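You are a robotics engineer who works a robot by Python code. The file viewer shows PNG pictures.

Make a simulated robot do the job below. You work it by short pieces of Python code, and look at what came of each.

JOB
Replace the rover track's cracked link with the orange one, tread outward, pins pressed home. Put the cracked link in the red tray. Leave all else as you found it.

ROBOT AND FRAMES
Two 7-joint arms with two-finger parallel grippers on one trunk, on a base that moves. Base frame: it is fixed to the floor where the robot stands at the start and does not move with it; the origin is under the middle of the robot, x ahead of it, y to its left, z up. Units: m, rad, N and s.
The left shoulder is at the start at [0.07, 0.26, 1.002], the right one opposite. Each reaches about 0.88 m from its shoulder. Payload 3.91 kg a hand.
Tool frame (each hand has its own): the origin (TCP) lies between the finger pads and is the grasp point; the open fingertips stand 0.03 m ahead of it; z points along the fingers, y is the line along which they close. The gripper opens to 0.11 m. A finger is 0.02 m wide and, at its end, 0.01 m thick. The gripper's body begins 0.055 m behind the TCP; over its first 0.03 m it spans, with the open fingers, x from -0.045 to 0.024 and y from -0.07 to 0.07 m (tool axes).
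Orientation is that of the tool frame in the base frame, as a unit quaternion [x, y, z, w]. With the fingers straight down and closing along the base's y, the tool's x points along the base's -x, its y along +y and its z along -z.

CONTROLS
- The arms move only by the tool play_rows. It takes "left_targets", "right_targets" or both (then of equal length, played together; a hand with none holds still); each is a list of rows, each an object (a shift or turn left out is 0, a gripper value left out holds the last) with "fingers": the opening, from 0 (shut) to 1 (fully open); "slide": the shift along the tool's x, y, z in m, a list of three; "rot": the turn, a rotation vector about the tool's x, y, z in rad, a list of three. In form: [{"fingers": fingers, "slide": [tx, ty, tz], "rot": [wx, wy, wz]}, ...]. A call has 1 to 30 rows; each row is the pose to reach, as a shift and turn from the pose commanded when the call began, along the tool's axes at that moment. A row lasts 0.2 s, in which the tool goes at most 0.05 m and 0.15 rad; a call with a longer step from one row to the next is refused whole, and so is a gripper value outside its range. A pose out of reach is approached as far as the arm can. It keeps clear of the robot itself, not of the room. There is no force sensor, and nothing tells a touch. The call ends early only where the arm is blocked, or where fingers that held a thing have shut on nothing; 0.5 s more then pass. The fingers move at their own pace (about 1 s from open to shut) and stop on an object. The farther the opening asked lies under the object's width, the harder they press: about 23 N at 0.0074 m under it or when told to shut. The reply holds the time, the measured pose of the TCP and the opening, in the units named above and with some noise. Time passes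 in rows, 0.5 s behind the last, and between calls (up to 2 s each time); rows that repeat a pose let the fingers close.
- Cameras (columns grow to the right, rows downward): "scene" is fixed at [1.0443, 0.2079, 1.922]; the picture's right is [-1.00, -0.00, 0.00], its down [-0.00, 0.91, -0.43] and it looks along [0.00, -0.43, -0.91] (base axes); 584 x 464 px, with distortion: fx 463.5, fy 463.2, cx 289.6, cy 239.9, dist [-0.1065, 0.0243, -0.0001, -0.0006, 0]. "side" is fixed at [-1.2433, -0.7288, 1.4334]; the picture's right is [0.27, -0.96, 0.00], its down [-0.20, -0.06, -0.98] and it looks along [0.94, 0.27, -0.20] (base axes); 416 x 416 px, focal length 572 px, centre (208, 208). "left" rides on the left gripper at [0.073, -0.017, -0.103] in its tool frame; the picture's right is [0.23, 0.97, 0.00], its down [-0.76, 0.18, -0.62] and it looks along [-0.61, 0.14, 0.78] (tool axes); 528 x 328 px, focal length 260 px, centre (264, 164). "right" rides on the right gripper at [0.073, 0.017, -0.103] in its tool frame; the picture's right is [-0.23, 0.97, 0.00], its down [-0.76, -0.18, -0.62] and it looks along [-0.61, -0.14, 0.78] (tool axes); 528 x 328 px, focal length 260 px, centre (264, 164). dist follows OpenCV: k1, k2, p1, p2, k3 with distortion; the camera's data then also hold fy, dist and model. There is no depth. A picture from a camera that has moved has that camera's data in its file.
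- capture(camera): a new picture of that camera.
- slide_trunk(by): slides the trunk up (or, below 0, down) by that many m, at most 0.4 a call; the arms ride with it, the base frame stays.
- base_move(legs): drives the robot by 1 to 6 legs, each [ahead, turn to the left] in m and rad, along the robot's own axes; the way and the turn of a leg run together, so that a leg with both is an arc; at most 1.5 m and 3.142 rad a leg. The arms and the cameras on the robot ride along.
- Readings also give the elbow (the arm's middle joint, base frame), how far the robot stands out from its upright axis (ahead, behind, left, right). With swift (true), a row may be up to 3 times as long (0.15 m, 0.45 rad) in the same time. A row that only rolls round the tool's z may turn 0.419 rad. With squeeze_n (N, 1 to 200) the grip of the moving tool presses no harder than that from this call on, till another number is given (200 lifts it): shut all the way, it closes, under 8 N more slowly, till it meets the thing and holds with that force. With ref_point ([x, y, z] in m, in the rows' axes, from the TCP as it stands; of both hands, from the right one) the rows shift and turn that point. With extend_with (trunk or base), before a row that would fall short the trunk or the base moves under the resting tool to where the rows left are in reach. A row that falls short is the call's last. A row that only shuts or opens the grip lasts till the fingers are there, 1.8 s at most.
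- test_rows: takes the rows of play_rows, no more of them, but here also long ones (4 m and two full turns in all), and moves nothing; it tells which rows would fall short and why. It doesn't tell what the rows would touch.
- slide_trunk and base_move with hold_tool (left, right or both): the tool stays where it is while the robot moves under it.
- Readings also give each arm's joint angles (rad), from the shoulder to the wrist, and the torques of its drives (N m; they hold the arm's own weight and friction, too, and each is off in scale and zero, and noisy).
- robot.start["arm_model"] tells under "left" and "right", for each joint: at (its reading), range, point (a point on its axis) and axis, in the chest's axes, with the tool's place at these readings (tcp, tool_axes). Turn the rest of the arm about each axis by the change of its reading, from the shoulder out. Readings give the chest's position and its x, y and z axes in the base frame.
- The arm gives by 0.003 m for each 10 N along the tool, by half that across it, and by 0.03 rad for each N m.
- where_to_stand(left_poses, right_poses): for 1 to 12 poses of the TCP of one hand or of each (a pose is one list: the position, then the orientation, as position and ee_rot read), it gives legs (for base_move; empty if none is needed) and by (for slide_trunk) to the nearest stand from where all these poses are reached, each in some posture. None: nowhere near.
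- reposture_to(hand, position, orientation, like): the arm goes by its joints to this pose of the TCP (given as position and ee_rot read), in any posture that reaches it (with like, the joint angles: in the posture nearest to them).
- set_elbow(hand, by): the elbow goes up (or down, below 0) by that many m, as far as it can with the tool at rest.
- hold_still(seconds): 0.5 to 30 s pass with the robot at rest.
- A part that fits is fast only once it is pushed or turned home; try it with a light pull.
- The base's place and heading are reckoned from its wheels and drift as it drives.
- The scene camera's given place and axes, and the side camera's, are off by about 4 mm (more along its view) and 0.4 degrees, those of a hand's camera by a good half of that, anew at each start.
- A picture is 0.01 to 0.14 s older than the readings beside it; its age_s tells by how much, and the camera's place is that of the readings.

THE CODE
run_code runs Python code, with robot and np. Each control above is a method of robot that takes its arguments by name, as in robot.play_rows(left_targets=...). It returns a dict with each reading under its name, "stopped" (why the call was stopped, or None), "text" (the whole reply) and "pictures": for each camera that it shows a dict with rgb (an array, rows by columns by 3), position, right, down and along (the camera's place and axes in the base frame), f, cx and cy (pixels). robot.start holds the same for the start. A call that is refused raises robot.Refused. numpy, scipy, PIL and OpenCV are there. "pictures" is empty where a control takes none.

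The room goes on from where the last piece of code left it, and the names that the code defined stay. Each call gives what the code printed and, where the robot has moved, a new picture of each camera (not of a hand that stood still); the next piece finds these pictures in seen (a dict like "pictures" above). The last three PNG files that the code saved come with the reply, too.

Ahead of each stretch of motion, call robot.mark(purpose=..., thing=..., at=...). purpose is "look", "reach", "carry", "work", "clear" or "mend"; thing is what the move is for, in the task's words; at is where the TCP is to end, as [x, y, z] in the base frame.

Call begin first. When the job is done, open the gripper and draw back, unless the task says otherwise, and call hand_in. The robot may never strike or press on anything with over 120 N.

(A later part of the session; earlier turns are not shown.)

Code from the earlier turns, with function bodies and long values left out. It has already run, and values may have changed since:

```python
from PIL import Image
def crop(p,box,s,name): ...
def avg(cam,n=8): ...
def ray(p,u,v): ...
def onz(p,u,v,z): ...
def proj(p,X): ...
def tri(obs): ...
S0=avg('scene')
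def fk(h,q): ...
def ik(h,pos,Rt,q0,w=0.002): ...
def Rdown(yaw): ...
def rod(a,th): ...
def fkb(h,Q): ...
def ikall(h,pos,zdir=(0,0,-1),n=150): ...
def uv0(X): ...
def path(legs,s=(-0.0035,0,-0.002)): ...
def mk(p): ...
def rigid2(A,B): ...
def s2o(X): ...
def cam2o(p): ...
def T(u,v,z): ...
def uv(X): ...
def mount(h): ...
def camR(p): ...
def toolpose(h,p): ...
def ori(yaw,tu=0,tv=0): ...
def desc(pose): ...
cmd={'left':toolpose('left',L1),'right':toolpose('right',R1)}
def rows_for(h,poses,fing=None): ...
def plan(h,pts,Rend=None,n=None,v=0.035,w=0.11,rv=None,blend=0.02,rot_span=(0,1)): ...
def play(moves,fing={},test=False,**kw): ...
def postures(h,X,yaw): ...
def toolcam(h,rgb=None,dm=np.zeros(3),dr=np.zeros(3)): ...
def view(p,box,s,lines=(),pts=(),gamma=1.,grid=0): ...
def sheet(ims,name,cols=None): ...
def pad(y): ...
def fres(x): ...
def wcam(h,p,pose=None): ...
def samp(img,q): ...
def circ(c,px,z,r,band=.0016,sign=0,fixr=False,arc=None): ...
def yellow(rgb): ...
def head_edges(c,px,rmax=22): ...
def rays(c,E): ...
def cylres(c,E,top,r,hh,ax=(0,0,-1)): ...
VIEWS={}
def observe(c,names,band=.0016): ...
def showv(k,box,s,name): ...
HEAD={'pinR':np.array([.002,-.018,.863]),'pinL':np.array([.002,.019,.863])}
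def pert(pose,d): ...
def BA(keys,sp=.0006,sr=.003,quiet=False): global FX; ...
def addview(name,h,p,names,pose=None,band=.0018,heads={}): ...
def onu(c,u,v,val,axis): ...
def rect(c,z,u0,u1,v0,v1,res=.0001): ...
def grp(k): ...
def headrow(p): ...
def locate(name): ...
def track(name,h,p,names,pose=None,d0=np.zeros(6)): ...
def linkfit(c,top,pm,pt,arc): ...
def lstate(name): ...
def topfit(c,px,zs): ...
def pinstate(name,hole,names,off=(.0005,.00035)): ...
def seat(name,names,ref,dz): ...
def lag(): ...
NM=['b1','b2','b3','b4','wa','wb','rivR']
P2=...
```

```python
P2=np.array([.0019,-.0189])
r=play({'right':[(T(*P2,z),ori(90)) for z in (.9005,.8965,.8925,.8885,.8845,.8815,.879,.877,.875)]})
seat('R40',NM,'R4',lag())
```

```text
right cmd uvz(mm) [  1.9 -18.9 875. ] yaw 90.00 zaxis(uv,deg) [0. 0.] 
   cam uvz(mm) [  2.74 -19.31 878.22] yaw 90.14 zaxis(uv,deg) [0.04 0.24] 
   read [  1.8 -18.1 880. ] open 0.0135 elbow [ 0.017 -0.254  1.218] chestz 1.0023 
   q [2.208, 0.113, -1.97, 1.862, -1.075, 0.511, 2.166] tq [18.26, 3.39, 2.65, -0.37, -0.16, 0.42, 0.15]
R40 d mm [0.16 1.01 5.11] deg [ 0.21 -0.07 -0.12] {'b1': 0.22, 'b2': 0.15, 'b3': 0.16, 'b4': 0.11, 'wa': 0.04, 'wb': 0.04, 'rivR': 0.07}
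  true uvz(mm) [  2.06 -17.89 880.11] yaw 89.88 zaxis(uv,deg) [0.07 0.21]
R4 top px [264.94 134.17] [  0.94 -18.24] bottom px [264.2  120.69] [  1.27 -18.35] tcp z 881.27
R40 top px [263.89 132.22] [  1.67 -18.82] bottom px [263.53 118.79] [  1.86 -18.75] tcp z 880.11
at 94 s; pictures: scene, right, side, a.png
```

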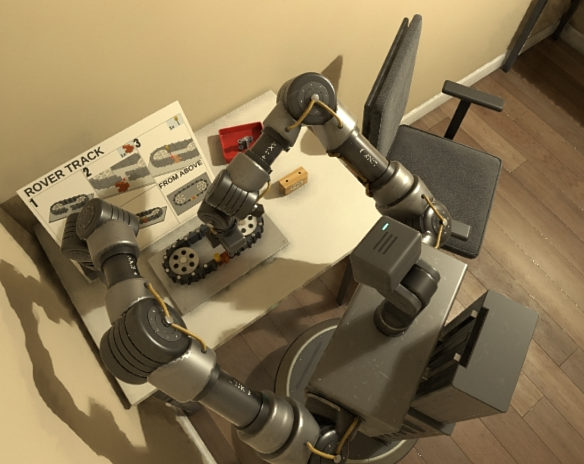

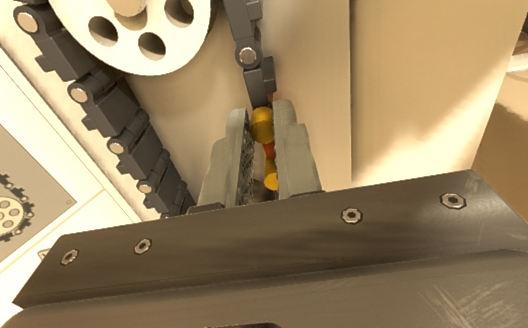

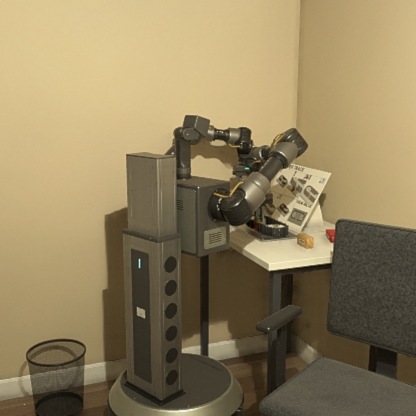

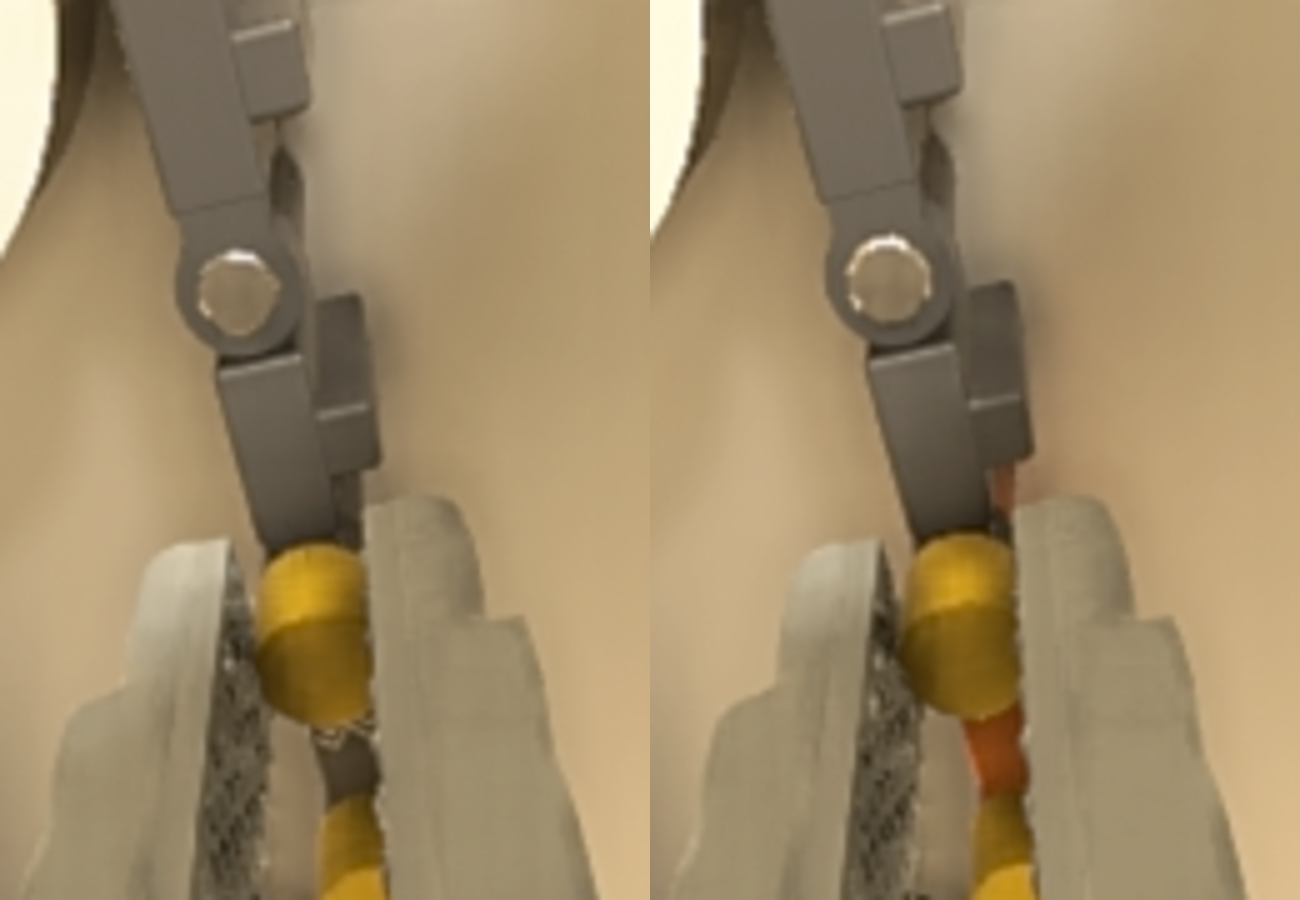

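```python
r=play({'right':[(T(*P2,z),ori(90)) for z in (.8775,.8798,.8811)]})
seat('R41',NM,'R4',lag())
```

```text
right cmd uvz(mm) [  1.9 -18.9 881.1] yaw 90.00 zaxis(uv,deg) [0. 0.] 
   cam uvz(mm) [  2.32 -18.76 879.39] yaw 90.16 zaxis(uv,deg) [-0.07  0.16] 
   read [  2.  -18.1 880. ] open 0.0135 elbow [ 0.018 -0.256  1.218] chestz 1.0018 
   q [2.208, 0.115, -1.969, 1.862, -1.077, 0.515, 2.164] tq [26.67, 7.1, 4.73, -1.99, -0.66, 0.67, 0.13]
R41 d mm [ 0.17  1.02 -1.  ] deg [ 0.15 -0.03 -0.02] {'b1': 0.13, 'b2': 0.09, 'b3': 0.07, 'b4': 0.04, 'wa': 0.05, 'wb': 0.02, 'rivR': 0.14}
  true uvz(mm) [  2.07 -17.88 880.1 ] yaw 89.98 zaxis(uv,deg) [0.03 0.15]
R4 top px [264.94 134.17] [  0.94 -18.24] bottom px [264.2  120.69] [  1.27 -18.35] tcp z 881.27
R41 top px [263.85 132.22] [  1.69 -18.84] bottom px [263.49 118.79] [  1.86 -18.78] tcp z 880.10
at 95 s; pictures: scene, side, a.png
```

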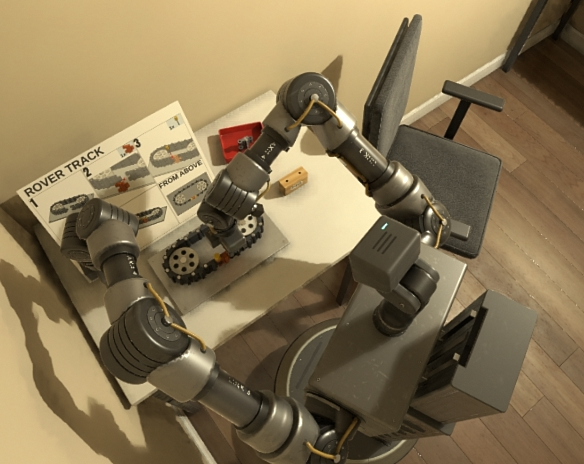

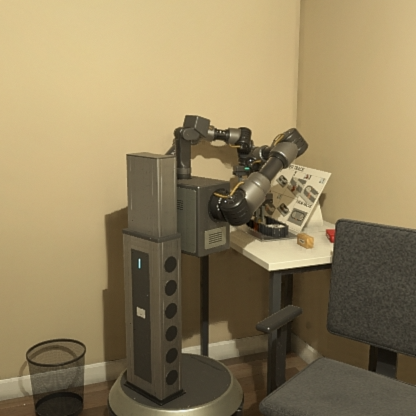

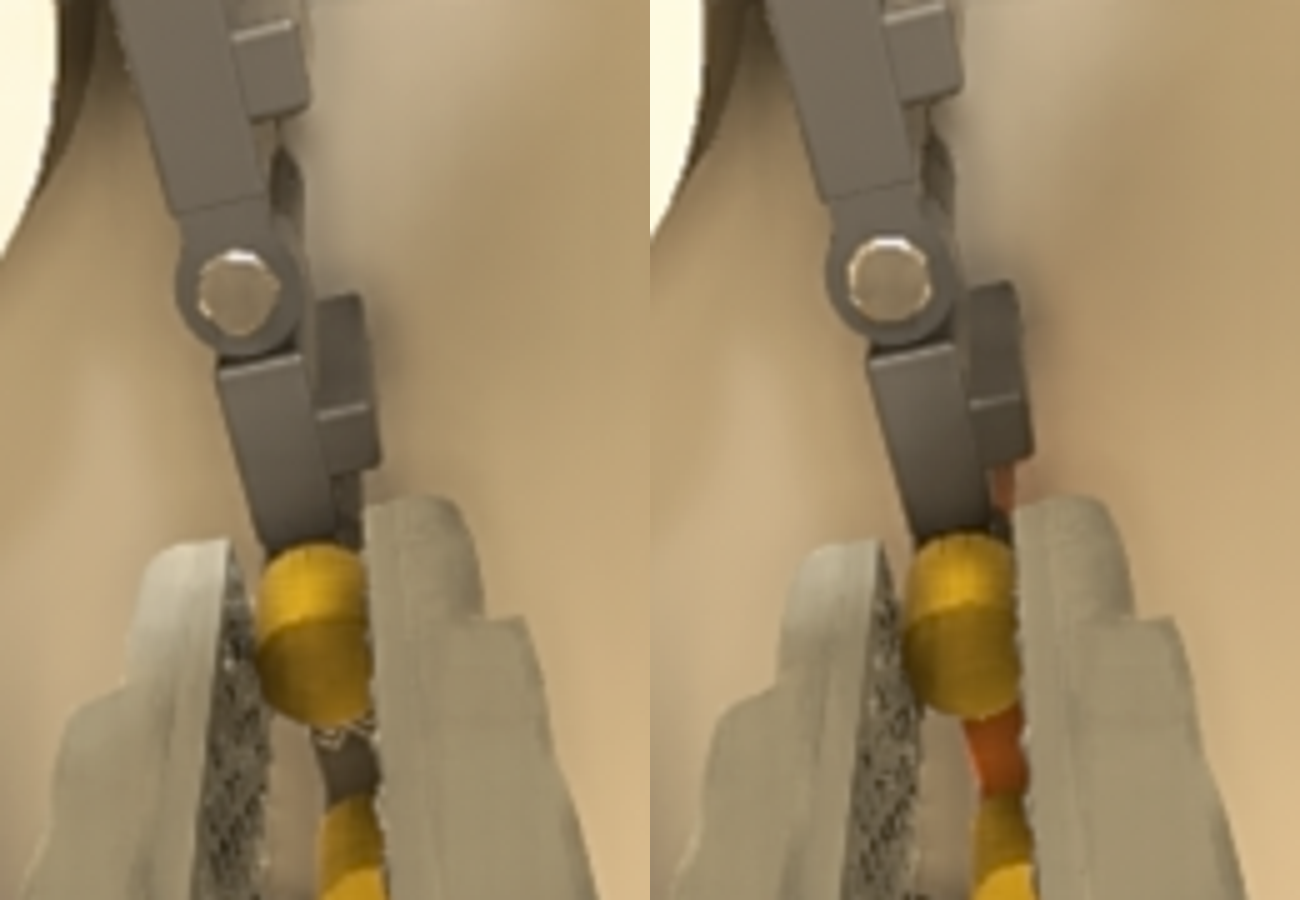

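```python
robot.mark(purpose='clear',thing='rover track',at=list(T(0.0,-.2,.99)))
r=play({'right':[cmd['right']]+[(T(*P2,z),ori(90)) for z in (.891,.905)]},{'right':.3})
R42=avg('right');c=track('R42','right',R42,NM+['rivL'])
for k in('R3','R42'):
    cc=VIEWS[k]['c']
    for h in('pinR','pinL'): print(k,h,end=' ');topfit(cc,proj(cc,HEAD[h]),(.865,))
sheet([Image.fromarray(rect(VIEWS[k]['c'],.8496,-.02,.025,-.045,.06)) for k in('R3','R42')],'a.png')
```

```text
right cmd uvz(mm) [  1.9 -18.9 905. ] yaw 90.00 zaxis(uv,deg) [0. 0.] 
   cam uvz(mm) [  1.16 -19.63 905.96] yaw 90.18 zaxis(uv,deg) [-0.05  0.29] 
   read [  1.3 -19.7 906.6] open 0.0336 elbow [ 0.011 -0.262  1.232] chestz 1.002 
   q [2.253, 0.122, -1.946, 1.843, -1.105, 0.576, 2.143] tq [24.21, 4.89, 4.62, -2.16, -0.16, -0.06, 0.18]
R42 d mm [-0.57 -0.21  1.62] deg [ 0.14  0.1  -0.04] {'b1': 0.16, 'b2': 0.05, 'b3': 0.1, 'b4': 0.07, 'wa': 0.03, 'wb': 0.03, 'rivR': 0.15, 'rivL': 0.17}
  true uvz(mm) [  1.33 -19.11 906.62] yaw 89.96 zaxis(uv,deg) [-0.1   0.14]
R3 pinR z 0.8650 top [  1.8  -17.94] r 7.19 bottom [  1.86 -18.3 ]
R3 pinL z 0.8650 top [ 2.26 17.75] r 7.49 bottom [ 2.22 17.7 ]
R42 pinR z 0.8650 top [  1.65 -18.6 ] r 7.33 bottom [  1.91 -18.72]
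R42 pinL z 0.8650 top [ 2.33 17.48] r 7.50 bottom [ 2.32 17.49]
at 97 s; pictures: scene, right, side, a.png
```

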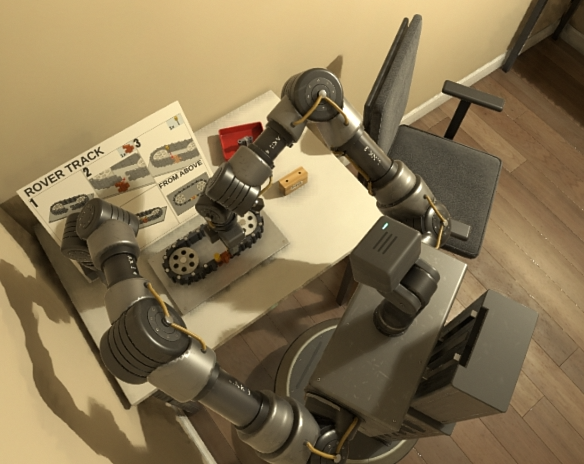

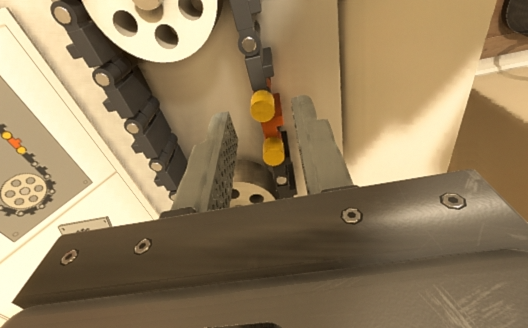

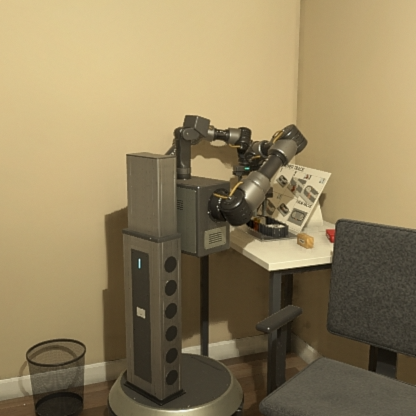

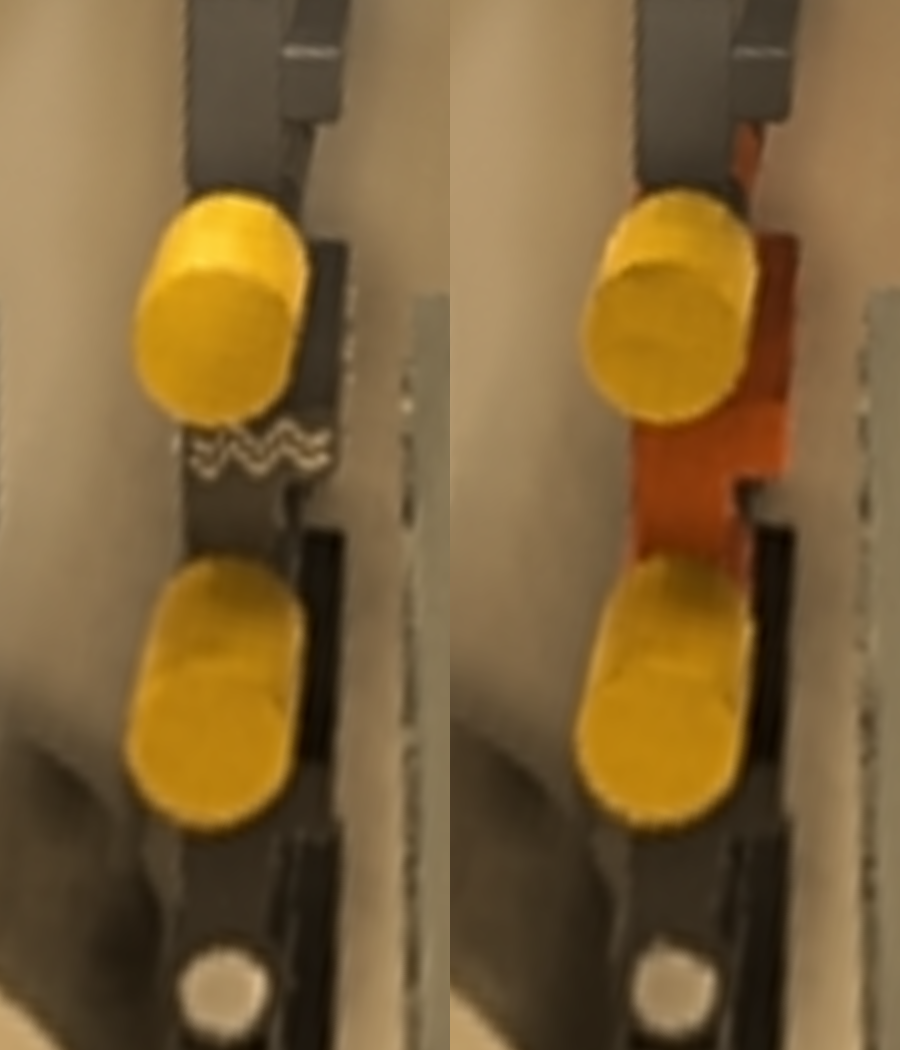

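```python
r=play({'right':plan('right',[T(.002,-.035,.945),T(0.0,-.2,.99)],n=8,blend=.04)},{'right':np.linspace(.35,1,8)})
SE=avg('scene')
sheet([view(S0,(100,100,340,340),3),view(SE,(100,100,340,340),3)],'a.png')
Image.fromarray(np.clip(np.abs(SE['rgb'].astype(int)-S0['rgb'])*3,0,255).astype(np.uint8)).resize((1168,928)).save('b.png')
```

```text
right cmd uvz(mm) [  -0. -200.  990.] yaw 90.00 zaxis(uv,deg) [0. 0.] 
   cam uvz(mm) [   1.34 -200.33  990.56] yaw 90.26 zaxis(uv,deg) [-0.    0.04] 
   read [   0.9 -198.5  990.9] open 0.1099 elbow [-0.019 -0.453  1.272] chestz 1.0012 
   q [2.545, 0.567, -1.948, 2.194, -1.232, 0.756, 2.014] tq [17.63, -2.35, 3.98, -2.58, -0.22, -0.04, 0.15]
at 99 s; pictures: scene, right, side, a.png, b.png
```

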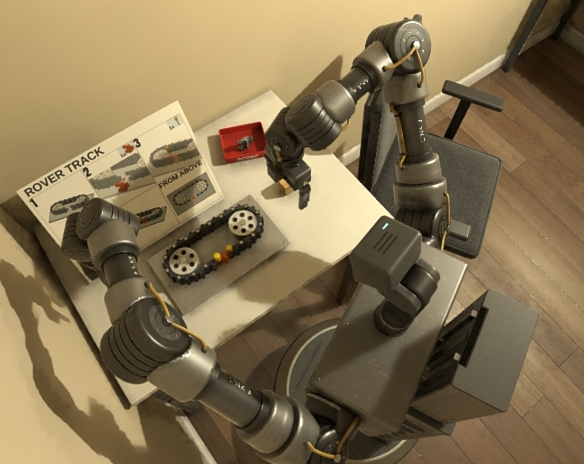

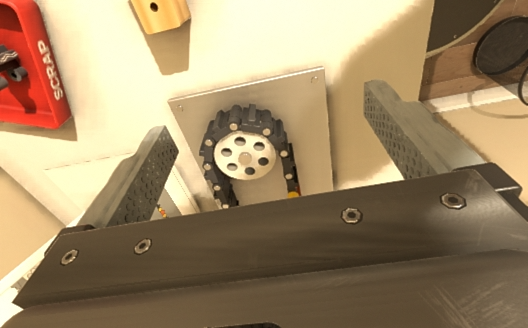

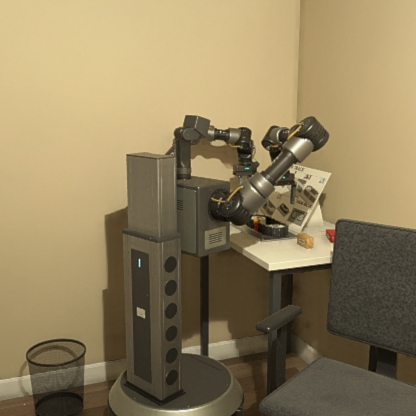

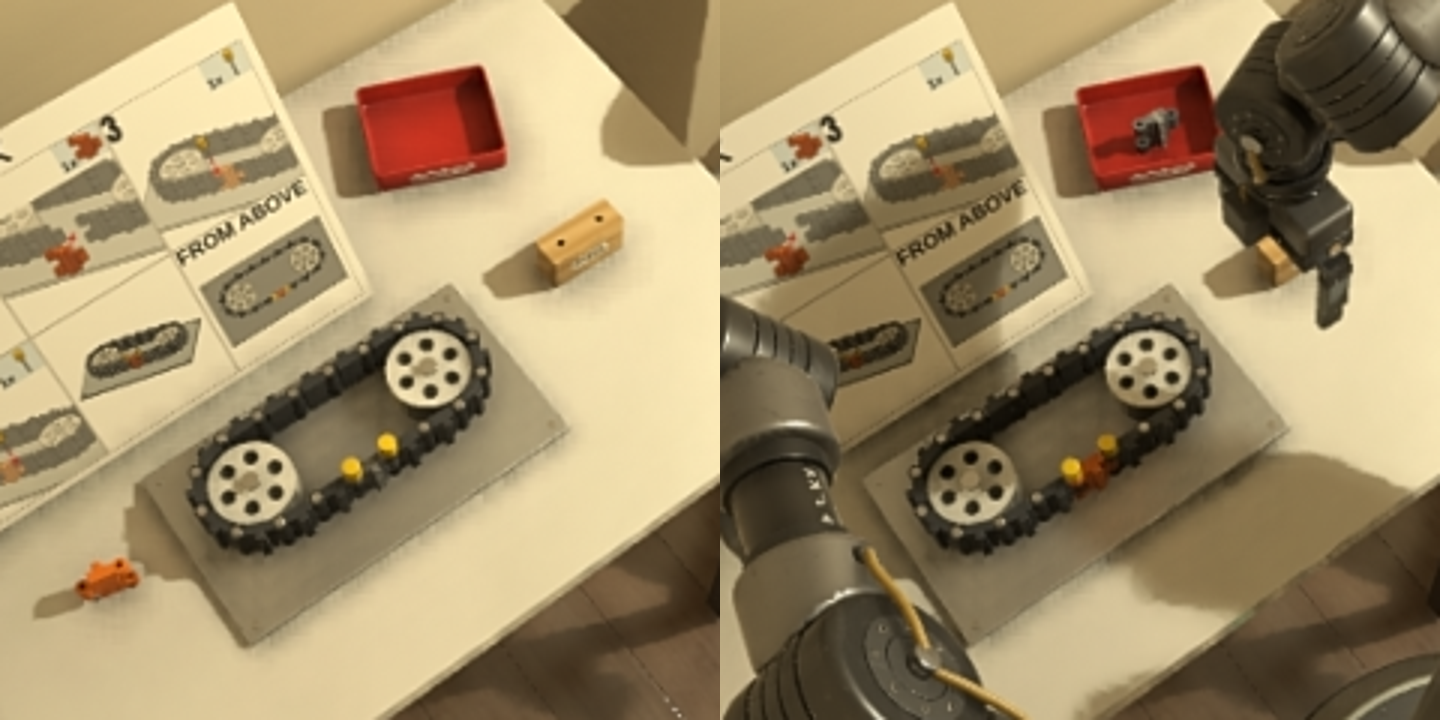

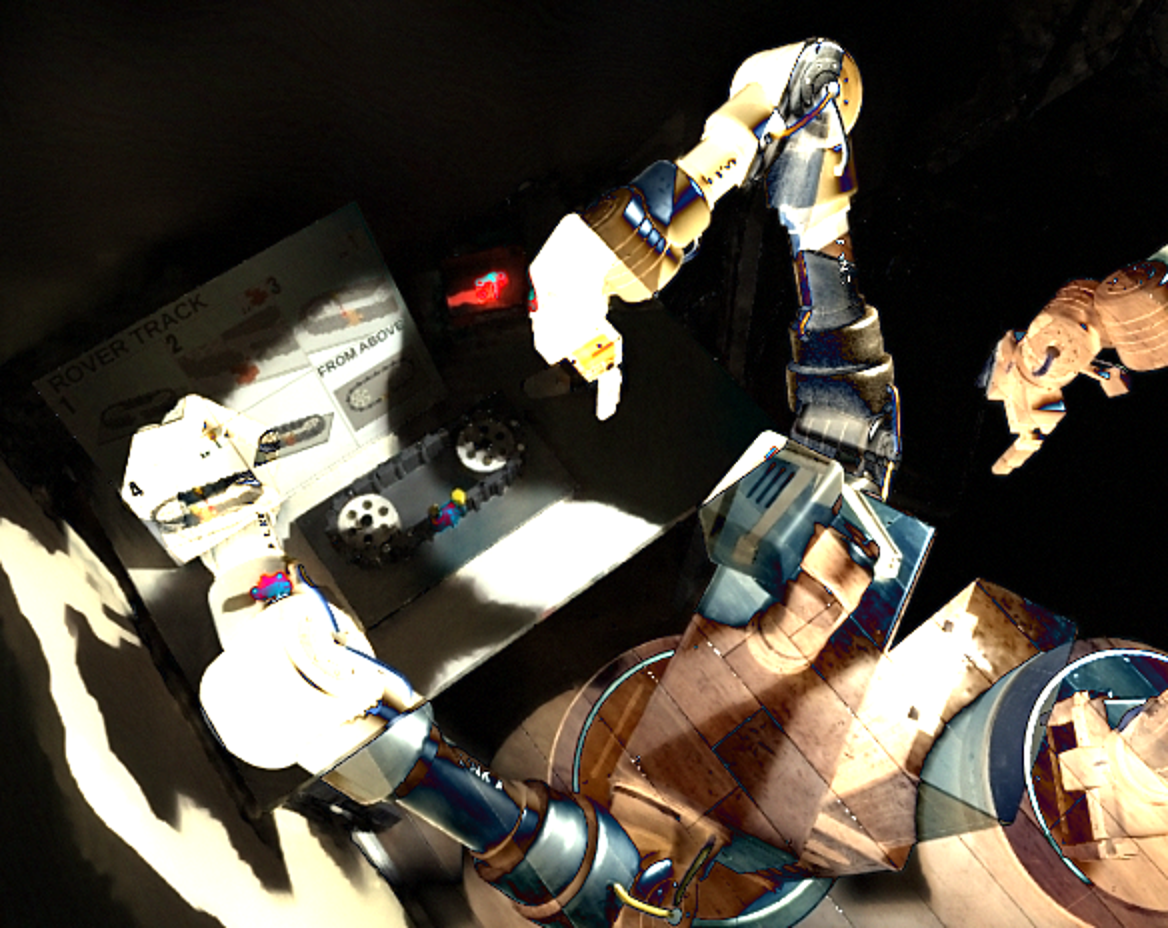

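Request:
hand_in()

```text
Handed in.
```

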